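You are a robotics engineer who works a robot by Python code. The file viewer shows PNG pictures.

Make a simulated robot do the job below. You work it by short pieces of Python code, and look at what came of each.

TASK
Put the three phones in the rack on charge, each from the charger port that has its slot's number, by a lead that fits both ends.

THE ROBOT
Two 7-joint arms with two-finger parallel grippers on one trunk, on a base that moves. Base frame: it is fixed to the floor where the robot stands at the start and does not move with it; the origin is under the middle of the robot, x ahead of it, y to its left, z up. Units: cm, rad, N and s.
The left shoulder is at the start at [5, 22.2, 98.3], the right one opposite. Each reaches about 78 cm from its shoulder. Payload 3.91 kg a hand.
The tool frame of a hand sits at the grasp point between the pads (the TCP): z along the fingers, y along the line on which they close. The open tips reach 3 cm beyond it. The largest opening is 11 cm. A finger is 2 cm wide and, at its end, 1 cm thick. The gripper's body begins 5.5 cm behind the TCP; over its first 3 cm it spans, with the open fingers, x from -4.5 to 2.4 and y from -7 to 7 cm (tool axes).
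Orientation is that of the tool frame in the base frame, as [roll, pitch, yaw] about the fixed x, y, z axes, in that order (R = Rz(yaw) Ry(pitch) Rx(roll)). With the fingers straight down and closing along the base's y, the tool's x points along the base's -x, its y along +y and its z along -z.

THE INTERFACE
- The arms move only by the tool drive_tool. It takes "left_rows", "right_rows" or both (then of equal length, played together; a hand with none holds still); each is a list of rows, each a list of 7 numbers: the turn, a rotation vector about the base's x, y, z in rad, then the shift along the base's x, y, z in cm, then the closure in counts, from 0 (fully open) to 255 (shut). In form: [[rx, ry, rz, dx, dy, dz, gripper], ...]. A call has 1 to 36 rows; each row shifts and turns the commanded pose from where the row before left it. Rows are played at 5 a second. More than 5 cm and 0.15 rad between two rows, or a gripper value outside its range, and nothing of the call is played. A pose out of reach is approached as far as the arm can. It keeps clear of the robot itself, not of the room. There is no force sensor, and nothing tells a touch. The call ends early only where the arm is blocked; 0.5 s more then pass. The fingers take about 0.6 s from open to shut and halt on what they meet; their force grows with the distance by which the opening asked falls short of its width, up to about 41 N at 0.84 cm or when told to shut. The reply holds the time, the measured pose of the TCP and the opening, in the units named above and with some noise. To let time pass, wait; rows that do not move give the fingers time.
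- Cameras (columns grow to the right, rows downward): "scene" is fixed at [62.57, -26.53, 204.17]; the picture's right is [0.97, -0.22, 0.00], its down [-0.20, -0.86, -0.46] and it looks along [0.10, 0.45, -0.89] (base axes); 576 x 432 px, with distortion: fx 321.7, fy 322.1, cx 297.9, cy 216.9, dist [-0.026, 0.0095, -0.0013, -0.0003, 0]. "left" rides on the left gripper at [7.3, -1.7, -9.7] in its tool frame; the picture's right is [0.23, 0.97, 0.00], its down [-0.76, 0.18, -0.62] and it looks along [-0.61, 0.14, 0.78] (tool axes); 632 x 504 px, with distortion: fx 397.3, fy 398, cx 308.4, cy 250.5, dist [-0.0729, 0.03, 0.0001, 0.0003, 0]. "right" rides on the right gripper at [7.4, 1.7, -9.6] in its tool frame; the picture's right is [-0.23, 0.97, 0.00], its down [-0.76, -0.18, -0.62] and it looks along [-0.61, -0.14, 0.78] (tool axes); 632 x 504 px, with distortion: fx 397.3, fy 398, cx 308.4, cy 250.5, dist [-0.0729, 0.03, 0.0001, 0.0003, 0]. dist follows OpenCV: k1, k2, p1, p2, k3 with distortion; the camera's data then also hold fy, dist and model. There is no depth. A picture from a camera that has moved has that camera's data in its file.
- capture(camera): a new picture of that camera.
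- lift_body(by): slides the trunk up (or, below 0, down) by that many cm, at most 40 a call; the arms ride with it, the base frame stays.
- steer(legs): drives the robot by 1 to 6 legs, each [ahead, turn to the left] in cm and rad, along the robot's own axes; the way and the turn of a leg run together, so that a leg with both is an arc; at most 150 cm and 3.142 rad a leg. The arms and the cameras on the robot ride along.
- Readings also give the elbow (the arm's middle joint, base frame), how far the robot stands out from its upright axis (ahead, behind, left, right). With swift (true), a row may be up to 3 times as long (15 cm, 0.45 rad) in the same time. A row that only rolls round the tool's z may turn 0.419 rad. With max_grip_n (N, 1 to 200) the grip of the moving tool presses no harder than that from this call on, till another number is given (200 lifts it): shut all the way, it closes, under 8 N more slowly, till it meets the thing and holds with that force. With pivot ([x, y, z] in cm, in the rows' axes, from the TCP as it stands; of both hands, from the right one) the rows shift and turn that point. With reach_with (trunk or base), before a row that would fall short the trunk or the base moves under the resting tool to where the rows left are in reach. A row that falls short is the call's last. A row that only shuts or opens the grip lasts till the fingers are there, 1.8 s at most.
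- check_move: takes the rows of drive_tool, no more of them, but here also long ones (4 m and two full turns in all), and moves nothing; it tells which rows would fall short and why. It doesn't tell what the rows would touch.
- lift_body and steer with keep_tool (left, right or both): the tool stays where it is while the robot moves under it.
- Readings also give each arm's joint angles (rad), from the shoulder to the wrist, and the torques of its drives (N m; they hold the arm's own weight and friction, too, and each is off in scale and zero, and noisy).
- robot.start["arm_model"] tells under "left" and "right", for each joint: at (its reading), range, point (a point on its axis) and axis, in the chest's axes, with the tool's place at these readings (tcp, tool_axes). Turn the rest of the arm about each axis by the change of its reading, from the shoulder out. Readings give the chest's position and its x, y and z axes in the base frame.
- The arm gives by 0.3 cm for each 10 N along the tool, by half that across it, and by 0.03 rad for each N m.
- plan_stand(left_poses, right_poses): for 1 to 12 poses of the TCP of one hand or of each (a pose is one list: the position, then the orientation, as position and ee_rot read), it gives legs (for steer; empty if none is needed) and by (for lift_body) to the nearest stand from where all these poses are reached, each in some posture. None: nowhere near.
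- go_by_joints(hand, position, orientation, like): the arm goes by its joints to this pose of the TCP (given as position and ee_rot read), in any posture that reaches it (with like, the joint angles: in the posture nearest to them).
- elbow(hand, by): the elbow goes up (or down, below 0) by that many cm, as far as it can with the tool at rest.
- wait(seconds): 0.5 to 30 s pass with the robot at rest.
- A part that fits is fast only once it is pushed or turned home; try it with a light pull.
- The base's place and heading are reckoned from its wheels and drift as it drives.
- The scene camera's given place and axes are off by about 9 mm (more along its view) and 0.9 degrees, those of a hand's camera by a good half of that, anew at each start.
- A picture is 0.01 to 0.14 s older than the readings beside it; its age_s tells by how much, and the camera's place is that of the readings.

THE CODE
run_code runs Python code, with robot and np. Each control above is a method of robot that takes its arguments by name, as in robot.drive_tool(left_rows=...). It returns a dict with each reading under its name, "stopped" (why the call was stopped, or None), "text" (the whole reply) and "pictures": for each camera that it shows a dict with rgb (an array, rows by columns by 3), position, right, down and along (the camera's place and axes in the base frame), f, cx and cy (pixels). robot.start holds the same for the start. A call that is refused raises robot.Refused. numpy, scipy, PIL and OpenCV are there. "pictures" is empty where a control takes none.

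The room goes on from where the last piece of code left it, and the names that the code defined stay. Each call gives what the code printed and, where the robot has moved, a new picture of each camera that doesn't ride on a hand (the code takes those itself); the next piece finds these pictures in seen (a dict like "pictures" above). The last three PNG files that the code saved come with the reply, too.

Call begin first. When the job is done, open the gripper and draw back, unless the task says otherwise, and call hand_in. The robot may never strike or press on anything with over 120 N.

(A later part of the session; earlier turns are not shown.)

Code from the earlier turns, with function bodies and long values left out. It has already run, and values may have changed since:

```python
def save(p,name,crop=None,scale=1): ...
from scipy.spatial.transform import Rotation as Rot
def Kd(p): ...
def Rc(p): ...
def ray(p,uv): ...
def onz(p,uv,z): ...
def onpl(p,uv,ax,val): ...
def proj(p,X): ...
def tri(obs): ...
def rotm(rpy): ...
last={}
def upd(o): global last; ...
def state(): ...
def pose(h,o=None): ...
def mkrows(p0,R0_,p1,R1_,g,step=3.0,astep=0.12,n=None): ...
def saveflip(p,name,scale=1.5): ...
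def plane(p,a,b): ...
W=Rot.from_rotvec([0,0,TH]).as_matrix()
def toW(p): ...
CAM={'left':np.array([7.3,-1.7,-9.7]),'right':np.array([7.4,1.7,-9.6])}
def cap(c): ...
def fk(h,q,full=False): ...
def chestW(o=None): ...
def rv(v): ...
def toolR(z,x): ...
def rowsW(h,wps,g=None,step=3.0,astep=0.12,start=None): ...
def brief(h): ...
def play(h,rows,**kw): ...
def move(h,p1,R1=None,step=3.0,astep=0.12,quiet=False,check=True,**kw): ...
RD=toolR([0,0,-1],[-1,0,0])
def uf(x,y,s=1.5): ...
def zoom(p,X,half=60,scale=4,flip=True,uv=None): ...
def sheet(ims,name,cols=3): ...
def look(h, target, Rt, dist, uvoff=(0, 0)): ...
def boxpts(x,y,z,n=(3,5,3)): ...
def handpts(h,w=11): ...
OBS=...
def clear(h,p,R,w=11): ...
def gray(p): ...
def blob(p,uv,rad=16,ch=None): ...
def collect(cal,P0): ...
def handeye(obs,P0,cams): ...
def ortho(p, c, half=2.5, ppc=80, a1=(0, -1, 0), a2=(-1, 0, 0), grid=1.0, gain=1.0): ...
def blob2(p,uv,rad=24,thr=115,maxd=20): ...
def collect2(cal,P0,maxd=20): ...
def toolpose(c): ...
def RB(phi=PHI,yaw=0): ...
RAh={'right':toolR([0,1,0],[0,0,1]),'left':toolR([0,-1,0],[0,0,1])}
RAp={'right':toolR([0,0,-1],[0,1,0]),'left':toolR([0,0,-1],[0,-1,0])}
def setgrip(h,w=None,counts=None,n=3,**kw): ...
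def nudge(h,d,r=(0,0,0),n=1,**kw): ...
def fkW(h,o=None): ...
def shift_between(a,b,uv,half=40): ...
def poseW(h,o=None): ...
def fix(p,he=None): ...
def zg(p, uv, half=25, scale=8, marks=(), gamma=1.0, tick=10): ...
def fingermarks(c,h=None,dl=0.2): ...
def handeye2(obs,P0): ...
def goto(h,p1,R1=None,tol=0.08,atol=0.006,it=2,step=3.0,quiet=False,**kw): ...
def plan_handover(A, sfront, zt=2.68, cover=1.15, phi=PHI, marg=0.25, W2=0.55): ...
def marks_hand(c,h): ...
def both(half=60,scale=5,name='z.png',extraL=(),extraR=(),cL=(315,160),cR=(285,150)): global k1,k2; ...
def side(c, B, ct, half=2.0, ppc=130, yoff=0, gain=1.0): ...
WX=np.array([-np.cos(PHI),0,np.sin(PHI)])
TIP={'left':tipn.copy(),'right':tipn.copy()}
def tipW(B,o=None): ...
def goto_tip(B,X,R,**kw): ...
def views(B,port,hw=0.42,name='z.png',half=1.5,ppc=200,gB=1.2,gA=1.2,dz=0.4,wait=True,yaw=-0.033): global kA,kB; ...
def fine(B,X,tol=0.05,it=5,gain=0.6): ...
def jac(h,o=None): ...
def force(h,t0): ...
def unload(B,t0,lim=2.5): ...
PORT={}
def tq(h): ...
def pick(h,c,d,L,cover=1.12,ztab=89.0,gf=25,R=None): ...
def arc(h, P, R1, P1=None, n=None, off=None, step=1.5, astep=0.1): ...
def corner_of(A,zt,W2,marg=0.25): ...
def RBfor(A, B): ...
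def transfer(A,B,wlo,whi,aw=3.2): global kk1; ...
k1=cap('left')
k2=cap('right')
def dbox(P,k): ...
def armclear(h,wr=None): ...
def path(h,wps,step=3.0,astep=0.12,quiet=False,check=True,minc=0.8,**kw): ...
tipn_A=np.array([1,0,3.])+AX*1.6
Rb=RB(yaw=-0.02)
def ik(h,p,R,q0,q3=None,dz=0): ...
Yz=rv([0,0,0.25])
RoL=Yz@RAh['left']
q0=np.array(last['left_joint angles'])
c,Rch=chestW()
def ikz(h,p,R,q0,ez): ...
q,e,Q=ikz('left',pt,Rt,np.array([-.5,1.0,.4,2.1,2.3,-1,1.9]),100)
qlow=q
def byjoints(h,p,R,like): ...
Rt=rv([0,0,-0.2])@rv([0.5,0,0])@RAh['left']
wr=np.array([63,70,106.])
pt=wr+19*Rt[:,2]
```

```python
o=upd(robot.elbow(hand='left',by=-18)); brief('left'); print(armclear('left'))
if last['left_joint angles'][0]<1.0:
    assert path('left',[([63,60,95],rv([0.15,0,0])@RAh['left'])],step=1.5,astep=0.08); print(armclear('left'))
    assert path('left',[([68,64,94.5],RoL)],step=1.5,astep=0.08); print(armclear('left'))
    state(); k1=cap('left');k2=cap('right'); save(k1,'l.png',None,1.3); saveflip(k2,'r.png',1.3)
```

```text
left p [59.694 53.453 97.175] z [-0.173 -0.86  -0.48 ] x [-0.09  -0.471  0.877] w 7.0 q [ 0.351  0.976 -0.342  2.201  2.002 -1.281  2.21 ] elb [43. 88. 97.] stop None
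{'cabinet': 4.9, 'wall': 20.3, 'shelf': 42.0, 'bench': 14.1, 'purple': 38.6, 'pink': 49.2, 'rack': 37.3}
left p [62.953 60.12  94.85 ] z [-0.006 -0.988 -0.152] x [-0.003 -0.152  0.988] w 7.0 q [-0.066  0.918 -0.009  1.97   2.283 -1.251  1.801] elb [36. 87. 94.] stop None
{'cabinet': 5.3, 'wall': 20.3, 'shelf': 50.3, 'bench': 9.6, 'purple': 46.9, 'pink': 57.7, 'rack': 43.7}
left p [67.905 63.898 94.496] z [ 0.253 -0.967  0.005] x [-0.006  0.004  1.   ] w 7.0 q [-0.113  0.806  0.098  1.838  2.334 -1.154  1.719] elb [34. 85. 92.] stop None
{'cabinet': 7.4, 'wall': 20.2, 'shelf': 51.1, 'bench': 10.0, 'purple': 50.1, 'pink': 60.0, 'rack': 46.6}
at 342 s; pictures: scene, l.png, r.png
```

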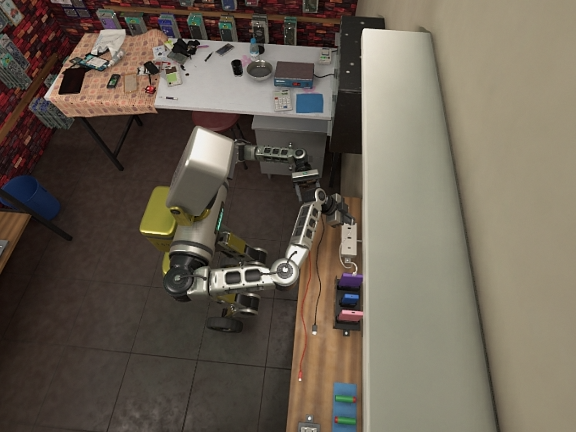

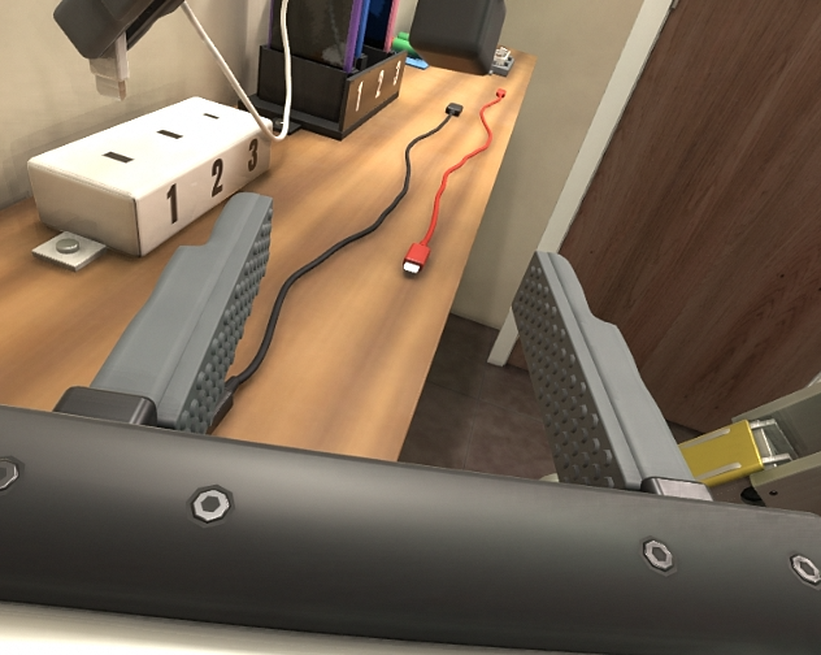

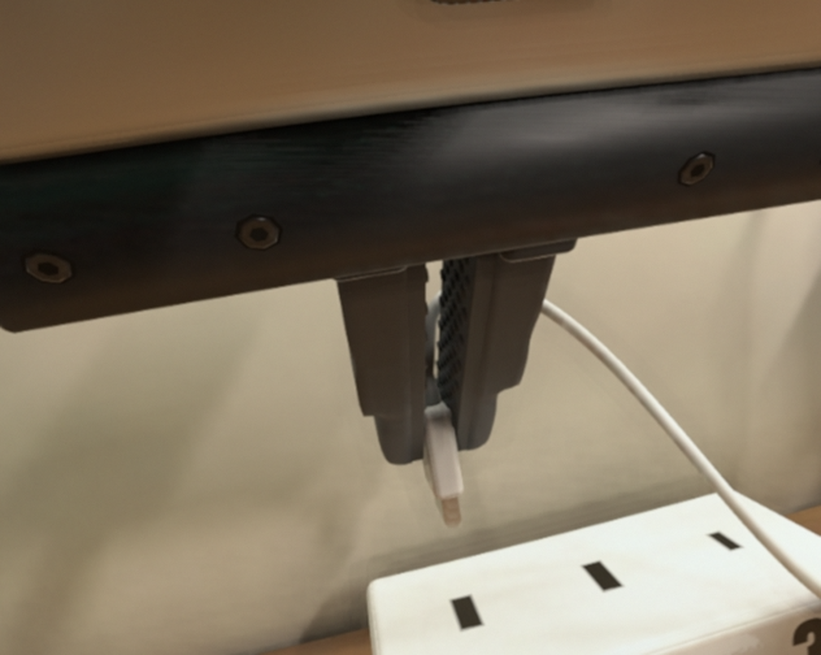

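```python
RoL=rv([0,0,0.12])@RAh['left']
assert path('left',[([74,63.5,93.5],RoL)],step=1.2,astep=0.08); print(armclear('left'))
assert path('left',[([79.5,63,93],RoL)],step=1.2,astep=0.08); print(armclear('left'))
assert goto_tip('right',PORT['p1']+np.array([0,0,0.7]),Rb,step=0.7)
views('right',PORT['p1'],hw=0.6,yaw=-0.02,gB=0.8,gA=0.9); save(kA,'l.png',None,1.2)
```

```text
TOO CLOSE {'cabinet': 0.0}
Traceback (most recent call last):
  File "code77", line 3, in <module>
    assert path('left',[([74,63.5,93.5],RoL)],step=1.2,astep=0.08); print(armclear('left'))
           ~~~~^^^^^^^^^^^^^^^^^^^^^^^^^^^^^^^^^^^^^^^^^^^^^^^^^^^
AssertionError
at 342 s; pictures: none, as the robot has not moved
```

```python
assert path('left',[([68,63,92],RoL),([74,63,92],RoL)],step=1.2,astep=0.08); print(armclear('left'))
assert path('left',[([79.5,62.5,92],RoL)],step=1.0,astep=0.08); print(armclear('left'))
assert goto_tip('right',PORT['p1']+np.array([0,0,0.7]),Rb,step=0.7)
views('right',PORT['p1'],hw=0.6,yaw=-0.02,gB=0.8,gA=0.9); save(kA,'l.png',None,1.2)
```

```text
left p [74.096 63.073 92.233] z [ 0.117 -0.993  0.004] x [-0.003  0.004  1.   ] w 7.0 q [ 0.284  0.712 -0.155  1.452  2.285 -1.377  1.662] elb [43. 83. 91.] stop None
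{'cabinet': 5.9, 'wall': 11.4, 'shelf': 51.1, 'bench': 8.3, 'purple': 47.9, 'pink': 59.0, 'rack': 44.4}
left p [79.547 62.483 91.961] z [ 0.116 -0.993 -0.005] x [ 0.006 -0.004  1.   ] w 7.0 q [ 0.518  0.621 -0.253  1.183  2.22  -1.449  1.637] elb [48. 80. 92.] stop None
{'cabinet': 5.9, 'wall': 6.0, 'shelf': 51.1, 'bench': 7.4, 'purple': 46.8, 'pink': 58.0, 'rack': 43.4}
right p [83.223 52.38  94.717] z [ 0.703 -0.012 -0.711] x [-0.711  0.018 -0.703] w 0.69 q [ 1.463 -0.155 -1.574  1.227 -2.447  1.408 -1.698] elb [ 61.  25. 109.] stop None
tip-port [-0.122  0.111  0.72 ] tq [15.87 -1.61  4.76  0.68 -0.59 -0.24  0.18]
at 348 s; pictures: scene, z.png, l.png
```

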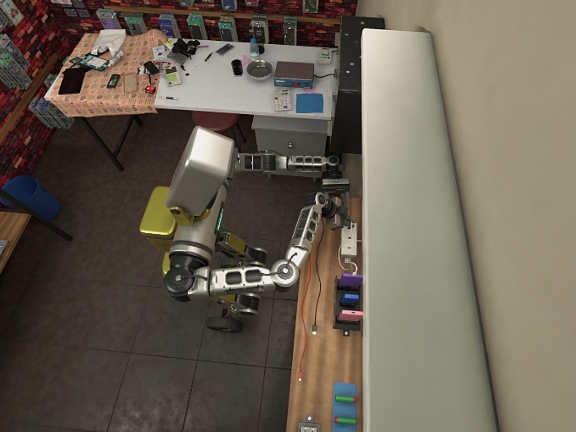

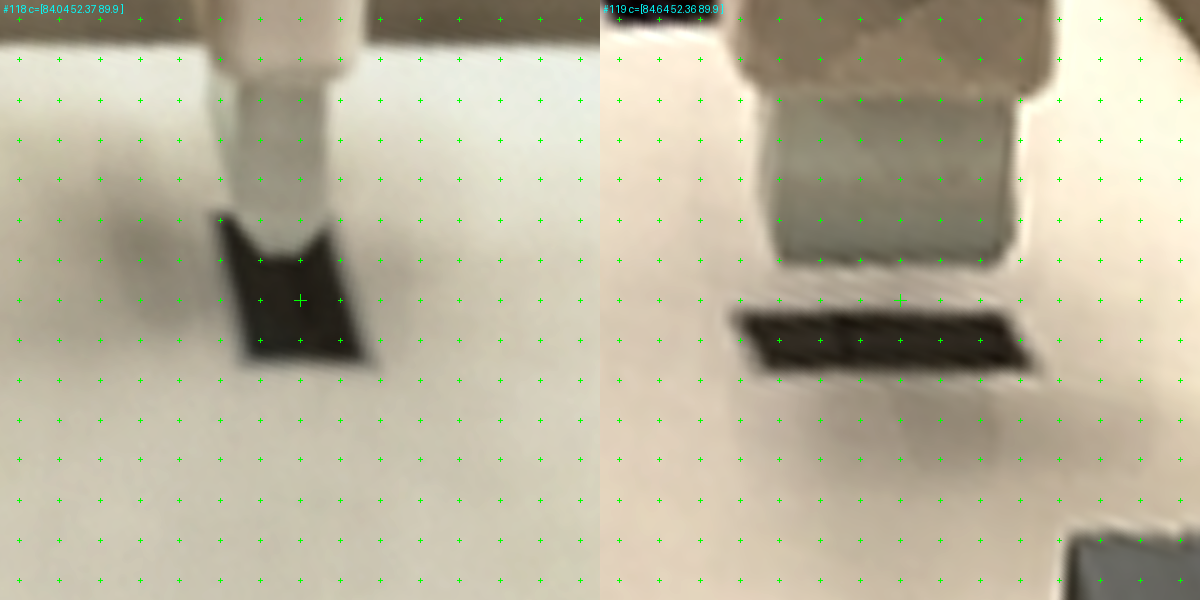

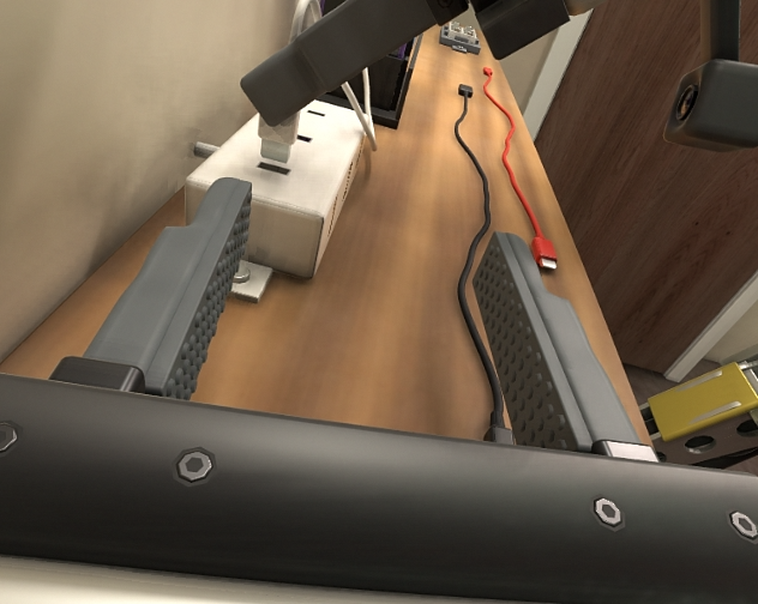

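```python
aim=tipW('right')+np.array([0.03,-0.11,-0.49]); print(aim)
def approach(B,aim,ztop=0.12,tol=0.06,n=10):
    ts=[]
    for i in range(n):
        e=aim-tipW(B); hgt=-e[2]
        if hgt<ztop and np.abs(e[:2]).max()<tol: break
        lat=np.abs(e[:2]).max()
        dz=-min(0.12,max(hgt-0.08,0)) if (lat<0.12 or hgt>0.35) else (0.05 if hgt<0.1 else 0)
        nudge(B,(0.5*e[0],0.5*e[1],dz)); ts.append(tq(B)); print(tipW(B)-aim)
    return np.mean(ts,0) if ts else tq(B)
t0=approach('right',aim)
views('right',PORT['p1'],hw=0.6,yaw=-0.02,gB=0.8,gA=0.9)
```

```text
[84.551 52.359 89.73 ]
[0.045 0.034 0.312]
[ 0.027 -0.055  0.17 ]
[ 0.078 -0.107  0.042]
[ 0.09  -0.013  0.042]
[-0.08   0.051  0.029]
[ 0.009 -0.002  0.023]
tip-port [-0.08  -0.006  0.253] tq [15.79 -1.61  4.84  0.72 -0.61 -0.24  0.18]
at 352 s; pictures: scene, z.png
```

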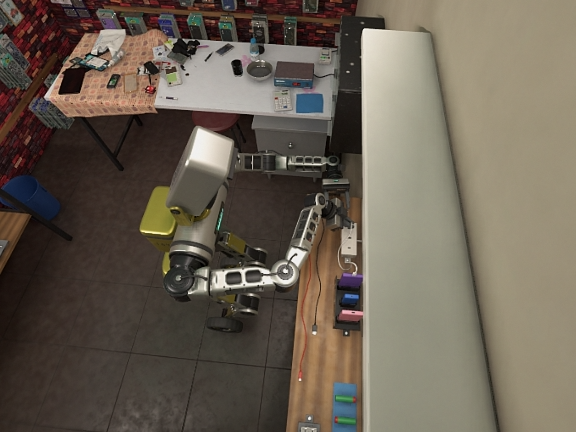

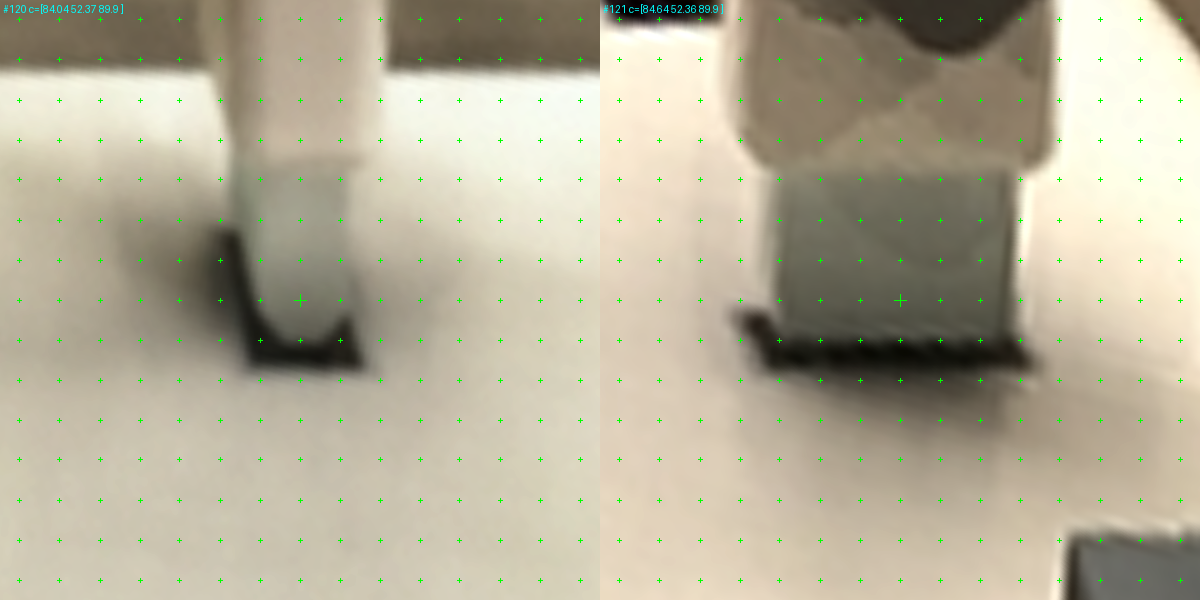

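```python
def push(B,aim,t0,depth,fmax=24,n=26,dz=0.14,fseat=17):
    for i in range(n):
        F=force(B,t0); e=aim-tipW(B)
        lat=0.3*e[:2] if e[2]<0.15 else np.clip(F[:2]*0.01,-0.03,0.03)*(np.abs(F[:2])>1.5)
        nudge(B,(lat[0],lat[1],-dz)); F=force(B,t0); d=tipW(B)-aim
        print(d,'F',F.round(1),last[B+'_gripper_width'])
        if F[2]>fmax or (d[2]<-depth+0.12 and F[2]>fseat): break
        if d[2]>-0.12 and F[2]>10: print('not entering'); break
push('right',aim,t0,0.9)
views('right',PORT['p1'],hw=0.6,yaw=-0.02,gB=0.8,gA=0.9)
```

```text
[ 0.007 -0.018 -0.026] F [-0.1 -0.5  0.5] 0.69
[ 0.065  0.056 -0.119] F [-0.2 -0.5  2.1] 0.69
[ 0.084  0.081 -0.148] F [-0.2 -0.4  3.4] 0.69
[ 0.071  0.032 -0.236] F [1.2 0.1 5.4] 0.69
[ 0.066  0.013 -0.331] F [-0.2 -0.4  6.1] 0.69
[ 0.074 -0.025 -0.362] F [-0.5 -0.6  7.4] 0.69
[ 0.075 -0.004 -0.396] F [-0.5 -0.7  8.9] 0.69
[ 0.112 -0.006 -0.367] F [-0.1 -0.6  9.1] 0.69
[ 0.003  0.079 -0.796] F [-0.4 -0.8  8.5] 0.69
[ 0.029  0.047 -0.845] F [-1.1 -1.1  9. ] 0.69
[ 0.062  0.071 -0.823] F [-0.6 -1.   9.3] 0.69
[ 0.114 -0.06  -0.864] F [-1.3 -1.5 11.6] 0.69
[ 0.127 -0.103 -0.876] F [-1.4 -1.7 13.1] 0.69
[ 0.157 -0.071 -0.862] F [-1.4 -1.  16.4] 0.69
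[ 0.079 -0.002 -1.195] F [ 0.2  0.2 17.2] 0.69
tip-port [ 0.02   0.004 -0.87 ] tq [ 6.16 -0.62  0.33  0.2   1.8   0.07  0.17]
at 359 s; pictures: scene, z.png
```

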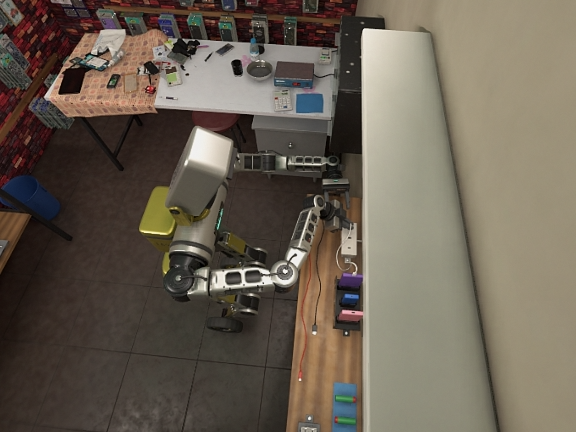

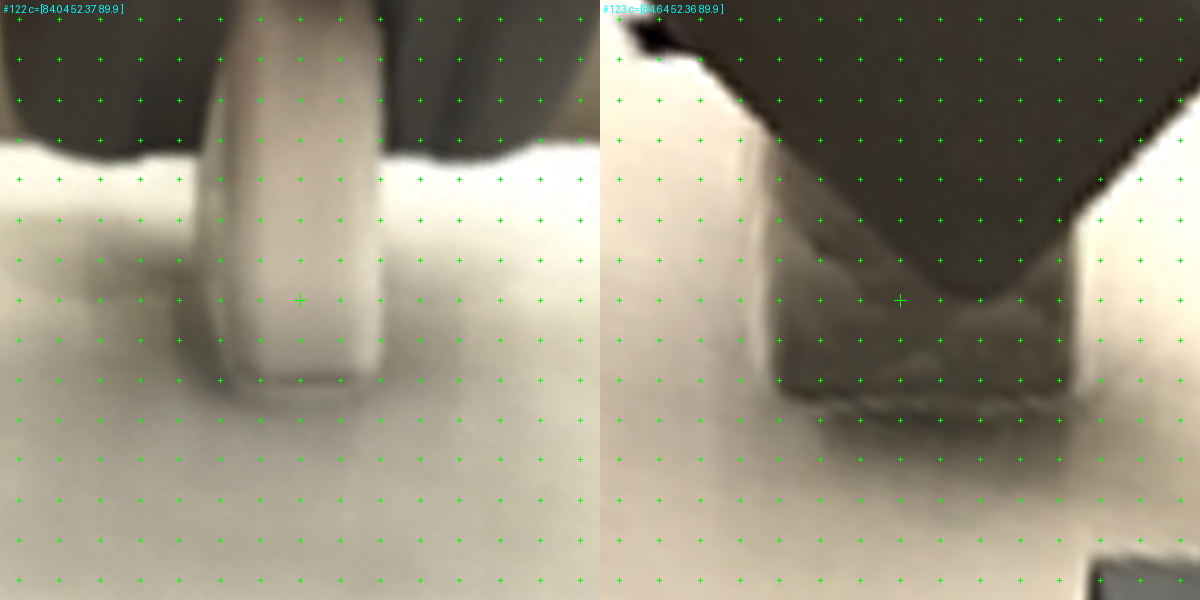

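```python
def pulltest(B,aim,t0,fp=3.0):
    unload(B,t0)
    for i in range(5):
        nudge(B,(0,0,0.1)); F=force(B,t0); print('pull',tipW(B)-aim,F.round(1))
        if F[2]<-fp: break
    for i in range(10):
        nudge(B,(0,0,-0.2)); F=force(B,t0)
        if F[2]>13: break
    print('repush',tipW(B)-aim,F.round(1))
    unload(B,t0)
pulltest('right',aim,t0)
setgrip('right',2.2)
p,R=poseW('right'); goto('right',p+np.array([-3,0,1.0]),step=0.8,it=0)
views('right',PORT['p1'],hw=0.6,yaw=-0.02,gB=0.8,gA=0.9)
goto('right',p+np.array([-8,0,4]),step=1.5,it=0)
state(); k1=cap('left');k2=cap('right'); save(k1,'l.png',None,1.3); saveflip(k2,'r.png',1.3)
```

```text
unloaded 4 [2.5 1.8 1.6] [84.449 52.355 88.824]
pull [-0.127  0.004 -0.926] [1.2 2.  2.5]
pull [-0.099 -0.1   -0.97 ] [2.5 3.  0.1]
pull [ 0.096  0.097 -0.961] [ 4.6  4.  -2.1]
pull [ 0.124  0.007 -0.987] [ 2.1  1.9 -3.6]
repush [-0.018 -0.072 -0.995] [-1.8 -0.4 16.7]
unloaded 3 [1.1 1.4 2.4] [84.527 52.452 88.782]
right width 2.22 None
right p [80.136 52.559 94.257] z [ 0.709 -0.014 -0.705] x [-0.705  0.011 -0.709] w 2.22 q [ 1.447 -0.131 -1.587  1.365 -2.478  1.489 -1.62 ] elb [ 62.  25. 108.] stop None
tip-port [-3.072  0.16   0.206] tq [15.13 -1.57  4.97  0.73 -0.61 -0.21  0.17]
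right p [75.171 52.106 96.914] z [ 0.708 -0.015 -0.706] x [-0.706  0.013 -0.708] w 2.22 q [ 1.478 -0.106 -1.541  1.574 -2.45   1.662 -1.538] elb [ 62.  23. 110.] stop None
at 371 s; pictures: scene, z.png, l.png, r.png
```

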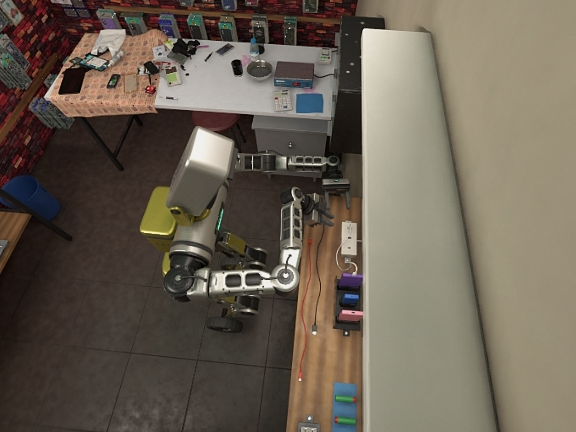

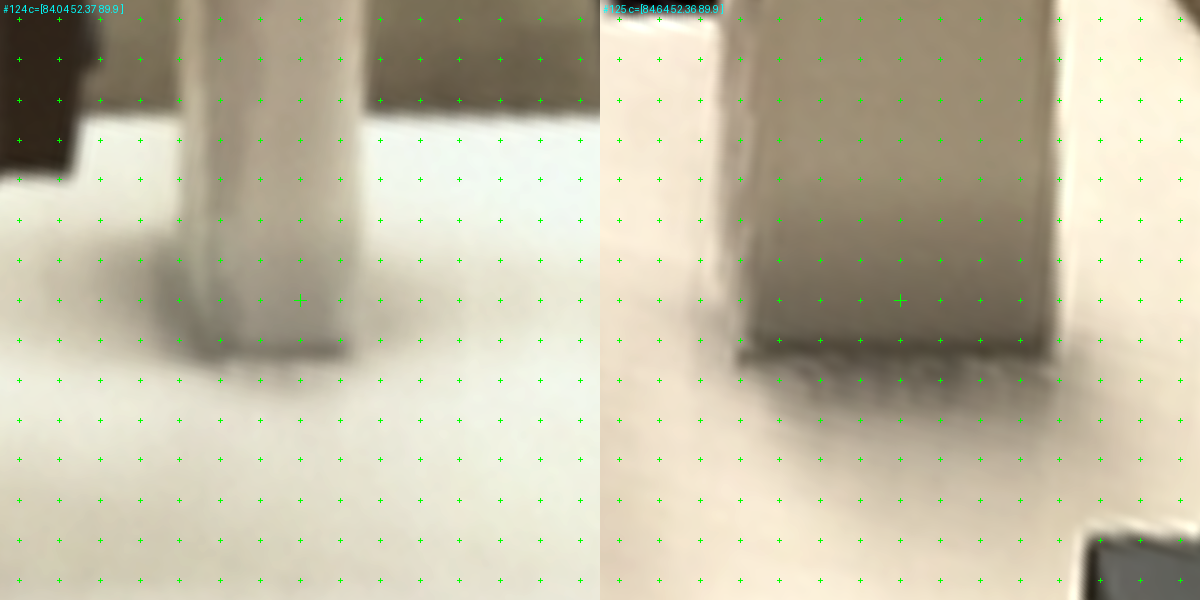

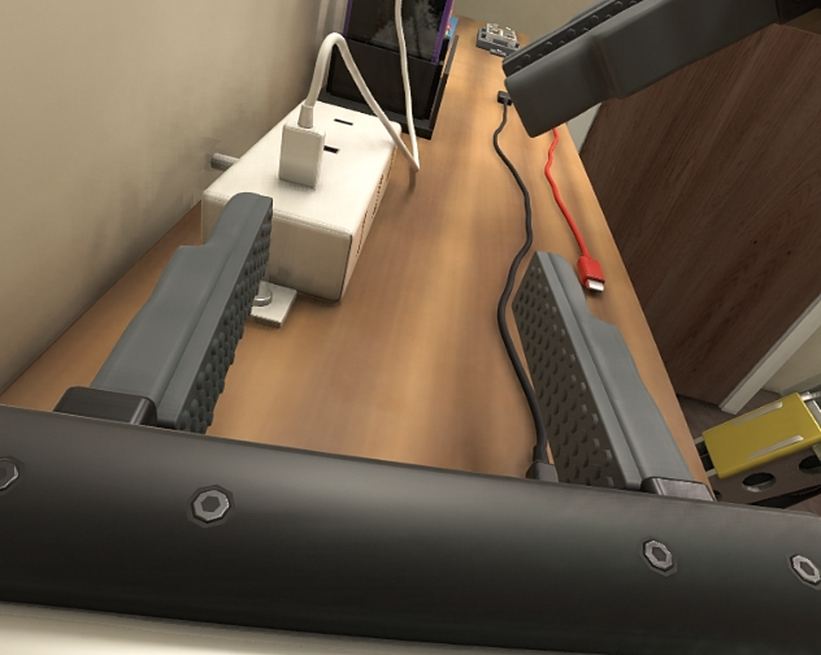

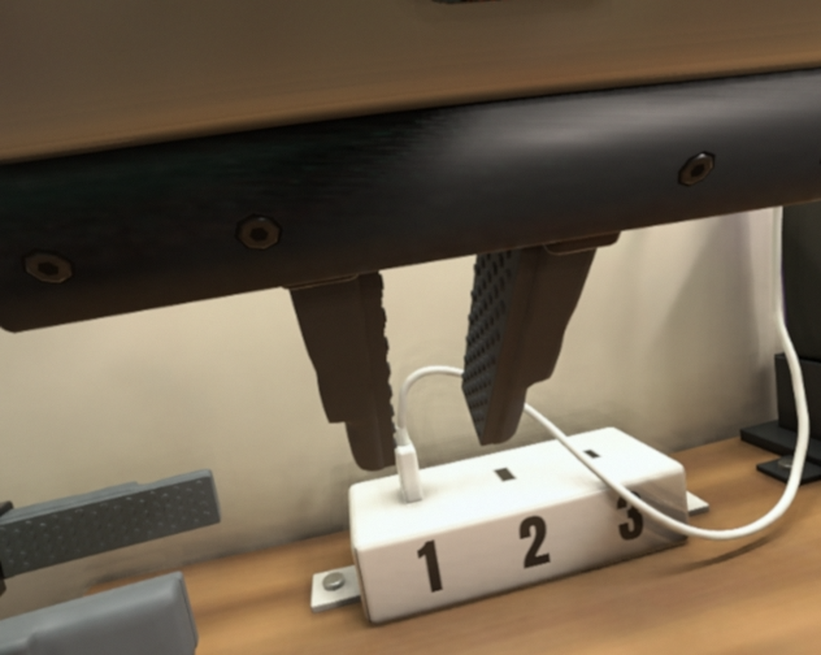

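```python
assert path('right',[([68,42,106],RB()),([66,20,108],rv([0,0,-0.8])@rv([0,-0.3,0])@RD)],step=2.5)
assert path('left',[([66,63,92],RoL)],step=1.5,astep=0.08)
assert path('left',[([62,56,98],rv([0.3,0,0])@RAh['left']),([62,52,104],rv([1.0,0,0])@RAh['left'])],step=1.5,astep=0.08); print(armclear('left'))
setgrip('right',3.2)
assert goto('right',[69,12,100],RAp['right'],it=0)
state(); n1=cap('right'); save(n1,'r.png',None,1.3)
```

```text
right p [ 65.989  19.907 107.94 ] z [ 0.203 -0.206 -0.957] x [-0.671  0.683 -0.289] w 2.22 q [ 2.07   0.846 -1.635  2.07  -1.405  1.798 -1.194] elb [ 50.  -2. 122.] stop None
left p [66.088 62.967 91.977] z [ 0.121 -0.993  0.   ] x [-0.001  0.     1.   ] w 7.0 q [-0.079  0.789  0.028  1.773  2.339 -1.288  1.656] elb [35. 85. 91.] stop None
left p [ 61.964  51.995 104.181] z [ 0.004 -0.537 -0.843] x [-0.003 -0.843  0.537] w 7.0 q [ 1.077  0.831 -0.656  2.238  1.765 -1.634  2.927] elb [ 54.  84. 104.] stop None
{'cabinet': 8.3, 'wall': 21.4, 'shelf': 29.0, 'bench': 19.8, 'purple': 36.1, 'pink': 45.8, 'rack': 38.5}
right width 3.19 None
right p [69.064 12.139 99.963] z [ 0.001 -0.001 -1.   ] x [ 0.001  1.    -0.001] w 3.19 q [ 1.881  1.07  -1.731  1.869 -1.398  1.635 -0.815] elb [ 47.  -6. 117.] stop None
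at 384 s; pictures: scene, r.png
```

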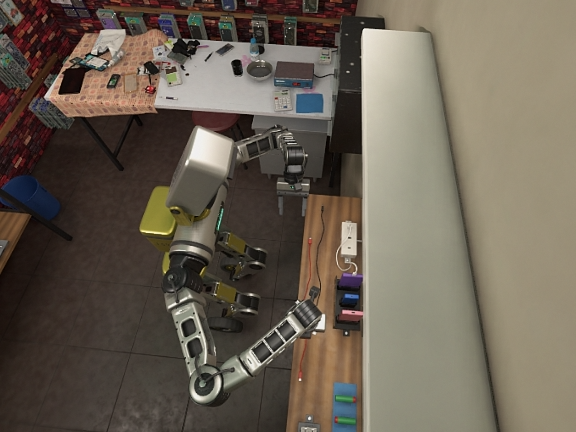

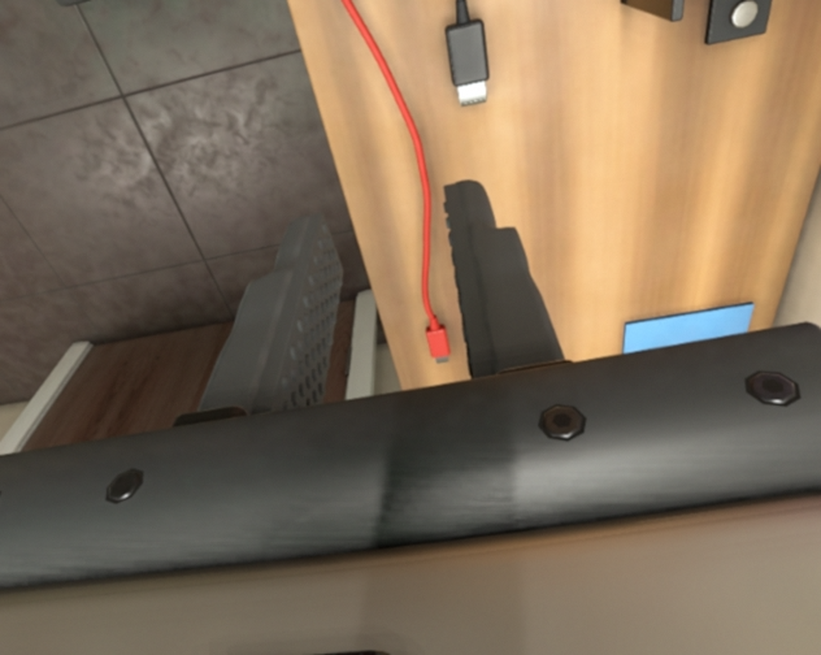

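```python
X=onz(fix(n1),(467/1.3,52/1.3),86.8); print(X)
setgrip('right',2.6)
assert goto('right',[X[0],X[1]-1.5,93],RAp['right'],step=1.2,it=0)
state(); n2=cap('right'); save(n2,'r.png',None,1.3)
sheet([ortho(n1,X,3.5,70),ortho(n2,X,3.5,70)],'z.png')
```

```text
[72.535 13.975 86.8  ]
right width 2.59 None
TOO CLOSE {'pink': 0.5}
right p [69.056 12.073 99.963] z [ 0.001 -0.004 -1.   ] x [-0.     1.    -0.004] w 2.59 q [ 1.881  1.07  -1.731  1.869 -1.4    1.637 -0.817] elb [ 47.  -6. 117.] stop None
Traceback (most recent call last):
  File "code83", line 4, in <module>
    assert goto('right',[X[0],X[1]-1.5,93],RAp['right'],step=1.2,it=0)
           ~~~~^^^^^^^^^^^^^^^^^^^^^^^^^^^^^^^^^^^^^^^^^^^^^^^^^^^^^^^
AssertionError
at 385 s; pictures: scene
```

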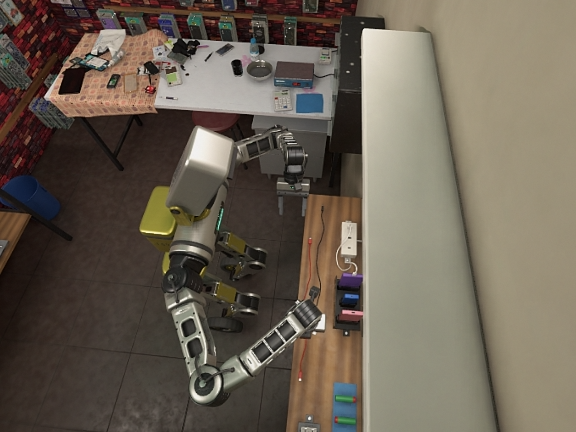

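```python
def handpts(h,w=11):
    cy=CAM[h][1]
    return np.vstack([boxpts((-2.5,2.5),(-7,7),(-5.5,-12),(4,11,5)),boxpts((-4.6,-2.5),(-3,3),(-5.5,-12),(2,4,4)),boxpts((-4,4),(-4,4),(-12,-23),(4,4,5)),
      boxpts((4,9.7),(cy-2,cy+2),(-8,-13)),boxpts((-1,1),(w/2,w/2+1),(3,0),(2,2,3)),boxpts((-1,1),(-w/2,-w/2-1),(3,0),(2,2,3)),boxpts((-1.2,1.2),(w/2,w/2+1.8),(0,-5.5),(2,2,4)),boxpts((-1.2,1.2),(-w/2,-w/2-1.8),(0,-5.5),(2,2,4))])
OBS['pink']=([80.0,16.3,86],[87.5,18,101.2]); OBS['purple']=([80.2,28.2,86],[87.8,30,102]); OBS['blue']=([81.3,22.3,86],[86.5,24,98])
assert goto('right',[X[0],X[1]-1.5,93],RAp['right'],step=1.2,it=0)
state(); n2=cap('right'); save(n2,'r.png',None,1.3)
sheet([ortho(n1,X,3.5,70),ortho(n2,X,3.5,70)],'z.png')
```

```text
right p [72.553 12.561 93.011] z [ 0.    -0.003 -1.   ] x [-0.002  1.    -0.003] w 2.59 q [ 1.723  0.979 -1.777  1.742 -1.503  1.48  -0.86 ] elb [ 50.  -5. 115.] stop None
at 387 s; pictures: scene, r.png, z.png
```

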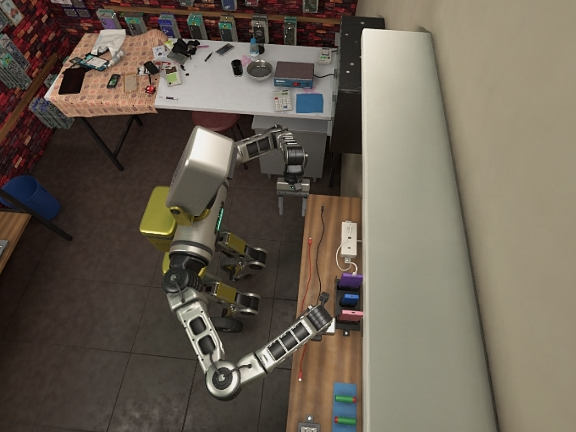

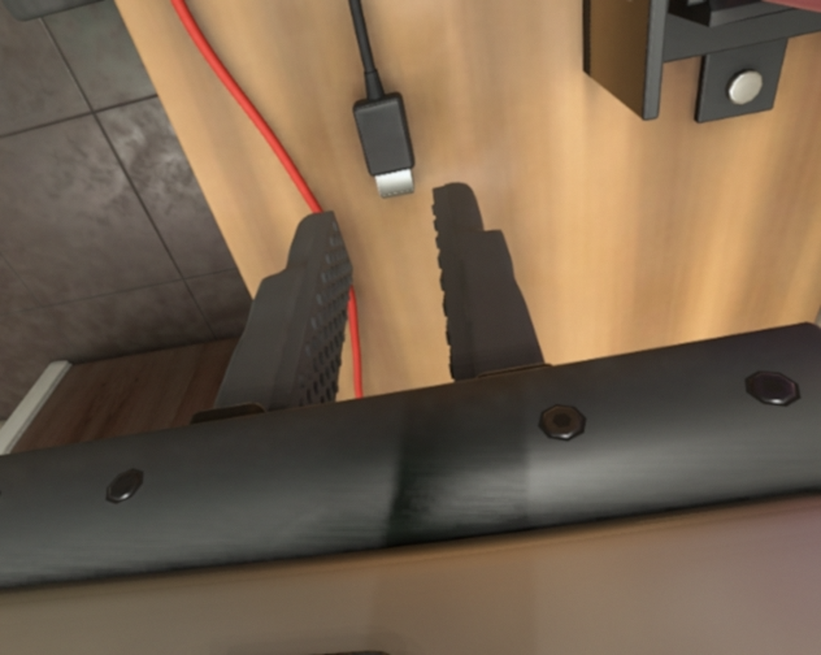

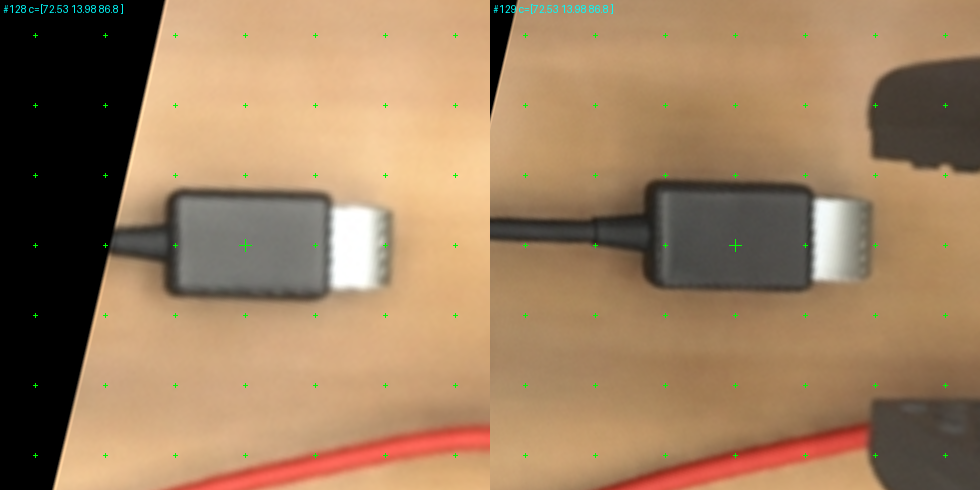

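```python
pick('right',(72.66,14.0),(-0.025,-1),2.35)
```

```text
right p [72.581 12.926 89.452] z [-0.002  0.003 -1.   ] x [0.021 1.    0.003] w 2.59 q [ 1.682  0.958 -1.836  1.731 -1.531  1.388 -0.827] elb [ 50.  -4. 113.] stop None
[72.599 12.937 89.411] [-0.5  0.2  1.1]
[72.628 12.911 89.331] [-0.2  0.1  0.3]
[72.705 12.953 89.339] [ 0.3  0.4 -0.6]
[72.624 12.838 89.247] [ 0.4  0.2 -0.5]
[72.575 12.918 89.067] [-0.  -0.2  0.5]
[72.587 13.018 88.987] [-0.1 -0.1  0.6]
right width 1.5 None
[72.577 13.065 89.419] 1.5
[72.55  13.039 89.998] 1.5
at 397 s; pictures: scene, z.png
```

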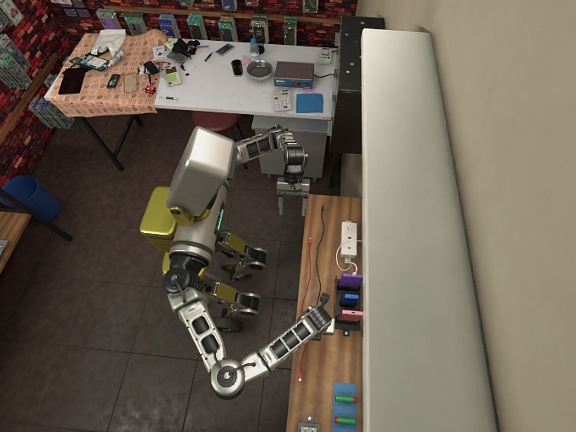

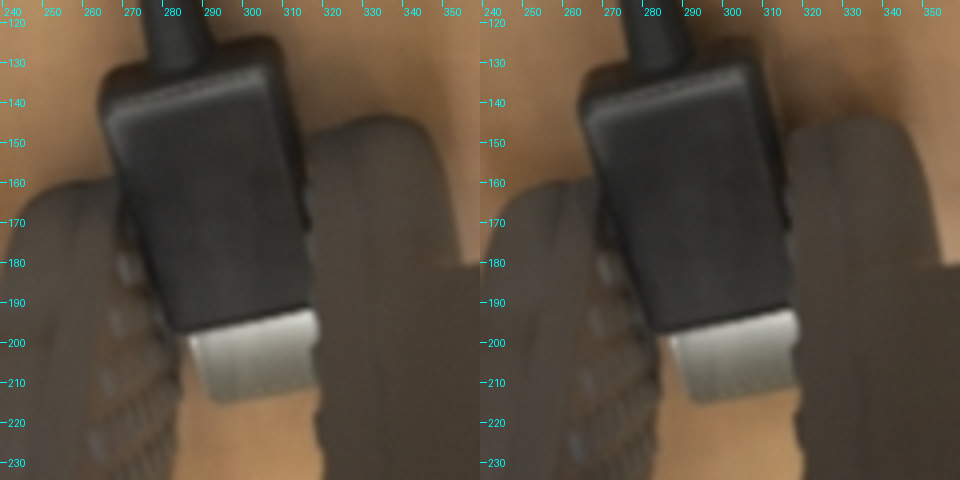

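```python
R0=poseW('right')[1]
assert goto('right',[71.8,14,97],R0,step=0.9,it=0,quiet=True)
assert goto('right',[71.5,20,104],RAp['right'],step=1.2,it=0,quiet=True)
assert goto('right',[72.5,29,104],RAh['right'],step=1.0,astep=0.1)
state(); k2=cap('right'); save(k2,'r.png',None,1.3)
```

```text
TOO CLOSE {'pink': 0.6}
right p [ 71.623  20.095 104.053] z [-0.008  0.001 -1.   ] x [0.006 1.    0.001] w 1.5 q [ 1.939  0.799 -1.693  1.738 -1.288  1.674 -0.665] elb [ 52.  -1. 120.] stop None
Traceback (most recent call last):
  File "code86", line 5, in <module>
    assert goto('right',[72.5,29,104],RAh['right'],step=1.0,astep=0.1)
           ~~~~^^^^^^^^^^^^^^^^^^^^^^^^^^^^^^^^^^^^^^^^^^^^^^^^^^^^^^^
AssertionError
at 401 s; pictures: scene
```

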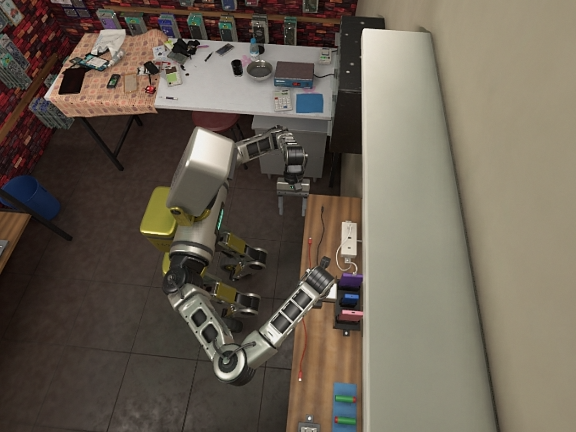

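```python
assert goto('right',[71,30,105.5],RAh['right'],step=1.0,astep=0.1)
state(); k2=cap('right'); save(k2,'r.png',None,1.3)
```

```text
right p [ 70.978  30.008 105.655] z [-0.002  1.     0.   ] x [-0.005 -0.     1.   ] w 1.5 q [ 1.14   1.021 -1.22   1.773 -0.237  0.901 -1.548] elb [ 47.  -5. 105.] stop None
at 406 s; pictures: scene, r.png
```

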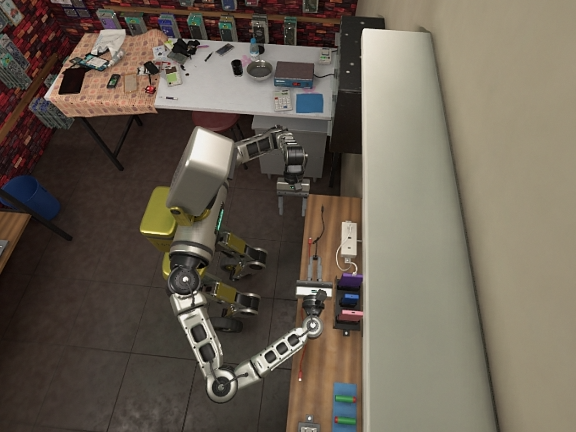

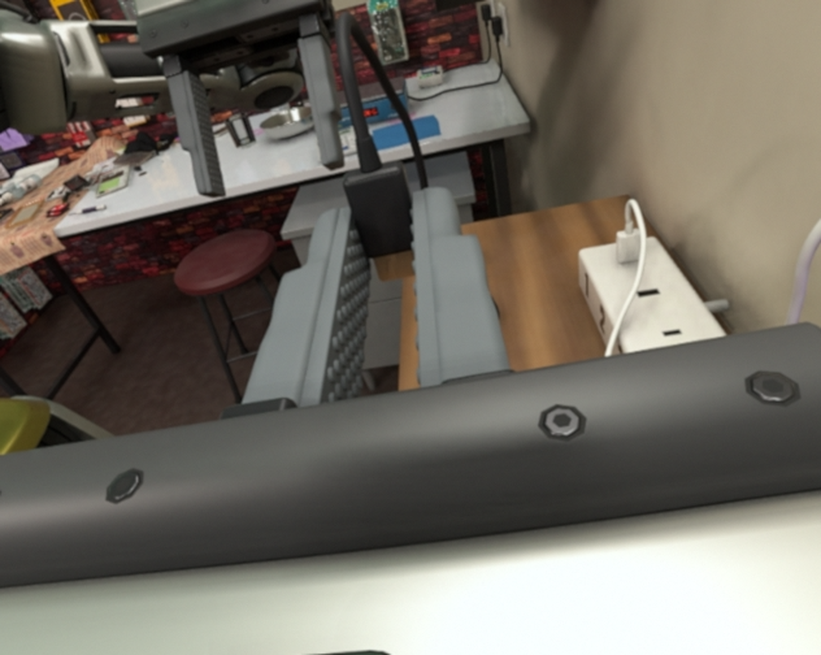

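```python
setgrip('left',2.4)
assert path('left',[([63,52,110],rv([0,0,0.8])@rv([0,-0.4,0])@RD),([64,46,113],RB())],step=2,astep=0.1)
corner=corner_of('right',2.62,0.75); Rh=RBfor('right','left'); pB=corner-Rh@np.array([1,0,3.]); print(corner,pB)
print(robot.check_move(left_rows=rowsW('left',[(pB-Rh[:,2]*5,Rh),(pB,Rh)]))['text'])
```

```text
left width 2.39 None
left p [ 63.939  46.    112.948] z [ 0.708  0.003 -0.706] x [-0.706 -0.002 -0.708] w 2.39 q [ 2.309  0.443 -1.607  2.272  1.508 -1.585  1.859] elb [ 55.  74. 131.] stop None
[ 70.966  32.576 106.12 ] [ 69.558  32.573 108.951]
every row is in reach
at 413 s; pictures: scene
```

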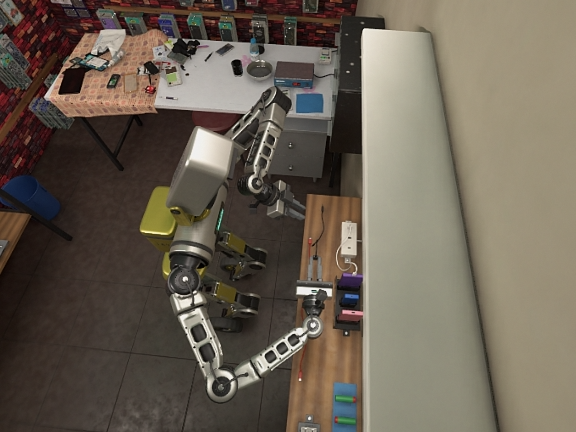

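```python
assert goto('left',pB-Rh[:,2]*6,Rh,step=2,it=0)
assert goto('left',pB-Rh[:,2]*2,Rh,step=1)
corner=corner_of('right',2.62,0.75)
both(70,5,extraL=[corner],extraR=[corner],cL=(310,150),cR=(270,130),)
```

```text
left p [ 65.35   32.485 113.488] z [ 0.707  0.005 -0.707] x [-0.707 -0.004 -0.707] w 2.39 q [ 2.274 -0.021 -1.606  1.82   1.492 -1.59   1.874] elb [ 57.  60. 131.] stop None
left p [ 68.188  32.53  110.34 ] z [ 0.708  0.004 -0.706] x [-0.706 -0.003 -0.708] w 2.39 q [ 2.213 -0.019 -1.696  1.808  1.41  -1.517  1.873] elb [ 58.  61. 130.] stop None
at 418 s; pictures: scene, z.png
```

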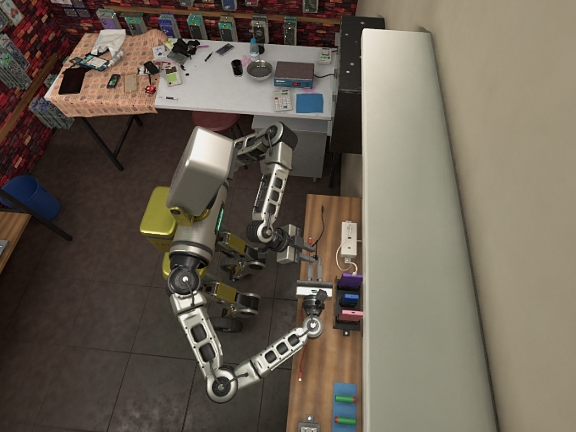

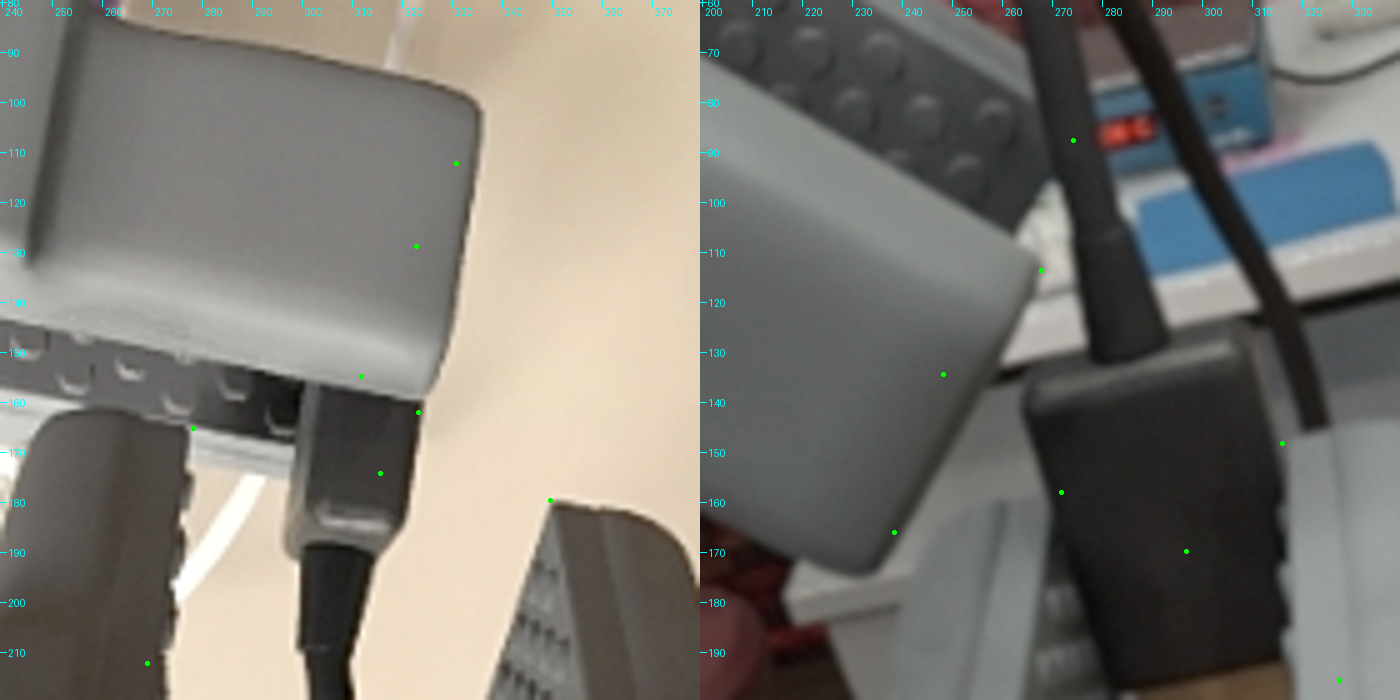

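```python
pB=corner-Rh@np.array([1,0,3.])
assert goto('left',pB,Rh,step=0.5)
state(); print(corner_of('right',2.62,0.75)-(poseW('left')[0]+poseW('left')[1]@np.array([1,0,3.])))
assert transfer('right','left',0.62,0.85)
setgrip('right',7)
assert goto('right',[70,25,105],rv([0.25,0,0])@RAh['right'],step=1.5,it=0)
state(); k1=cap('left');k2=cap('right')
TIP['left']=tipn_A.copy()
sheet([side(k2,'left',tipn_A,gain=1.4),zg(k1,(318,145),43,6,[proj(fix(k1),poseW('left')[0]+poseW('left')[1]@(tipn_A+WX*s+np.array([0,t,0]))) for s in(-.6,.6) for t in (-.22,.22)],1.2)],'z.png')
```

```text
left p [ 69.752  32.574 109.125] z [ 0.702 -0.01  -0.712] x [-0.712 -0.003 -0.702] w 2.39 q [ 2.175 -0.007 -1.726  1.791  1.37  -1.478  1.852] elb [ 58.  61. 129.] stop None
[-0.057  0.039  0.032]
left width 0.67 None
right width 3.19 None
left width 0.67 None
right p [ 71.109  24.898 103.934] z [-0.007  1.     0.   ] x [ 0.002 -0.     1.   ] w 3.19 q [ 1.08   1.096 -1.199  1.686 -0.199  1.063 -1.62 ] elb [ 45.  -7. 106.] stop None
right width 7.01 None
right p [ 69.982  25.075 105.073] z [-0.     0.969  0.247] x [-0.002 -0.247  0.969] w 7.01 q [ 0.911  1.079 -1.101  1.712  0.021  1.079 -1.808] elb [ 44.  -6. 103.] stop None
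at 430 s; pictures: scene, z.png
```

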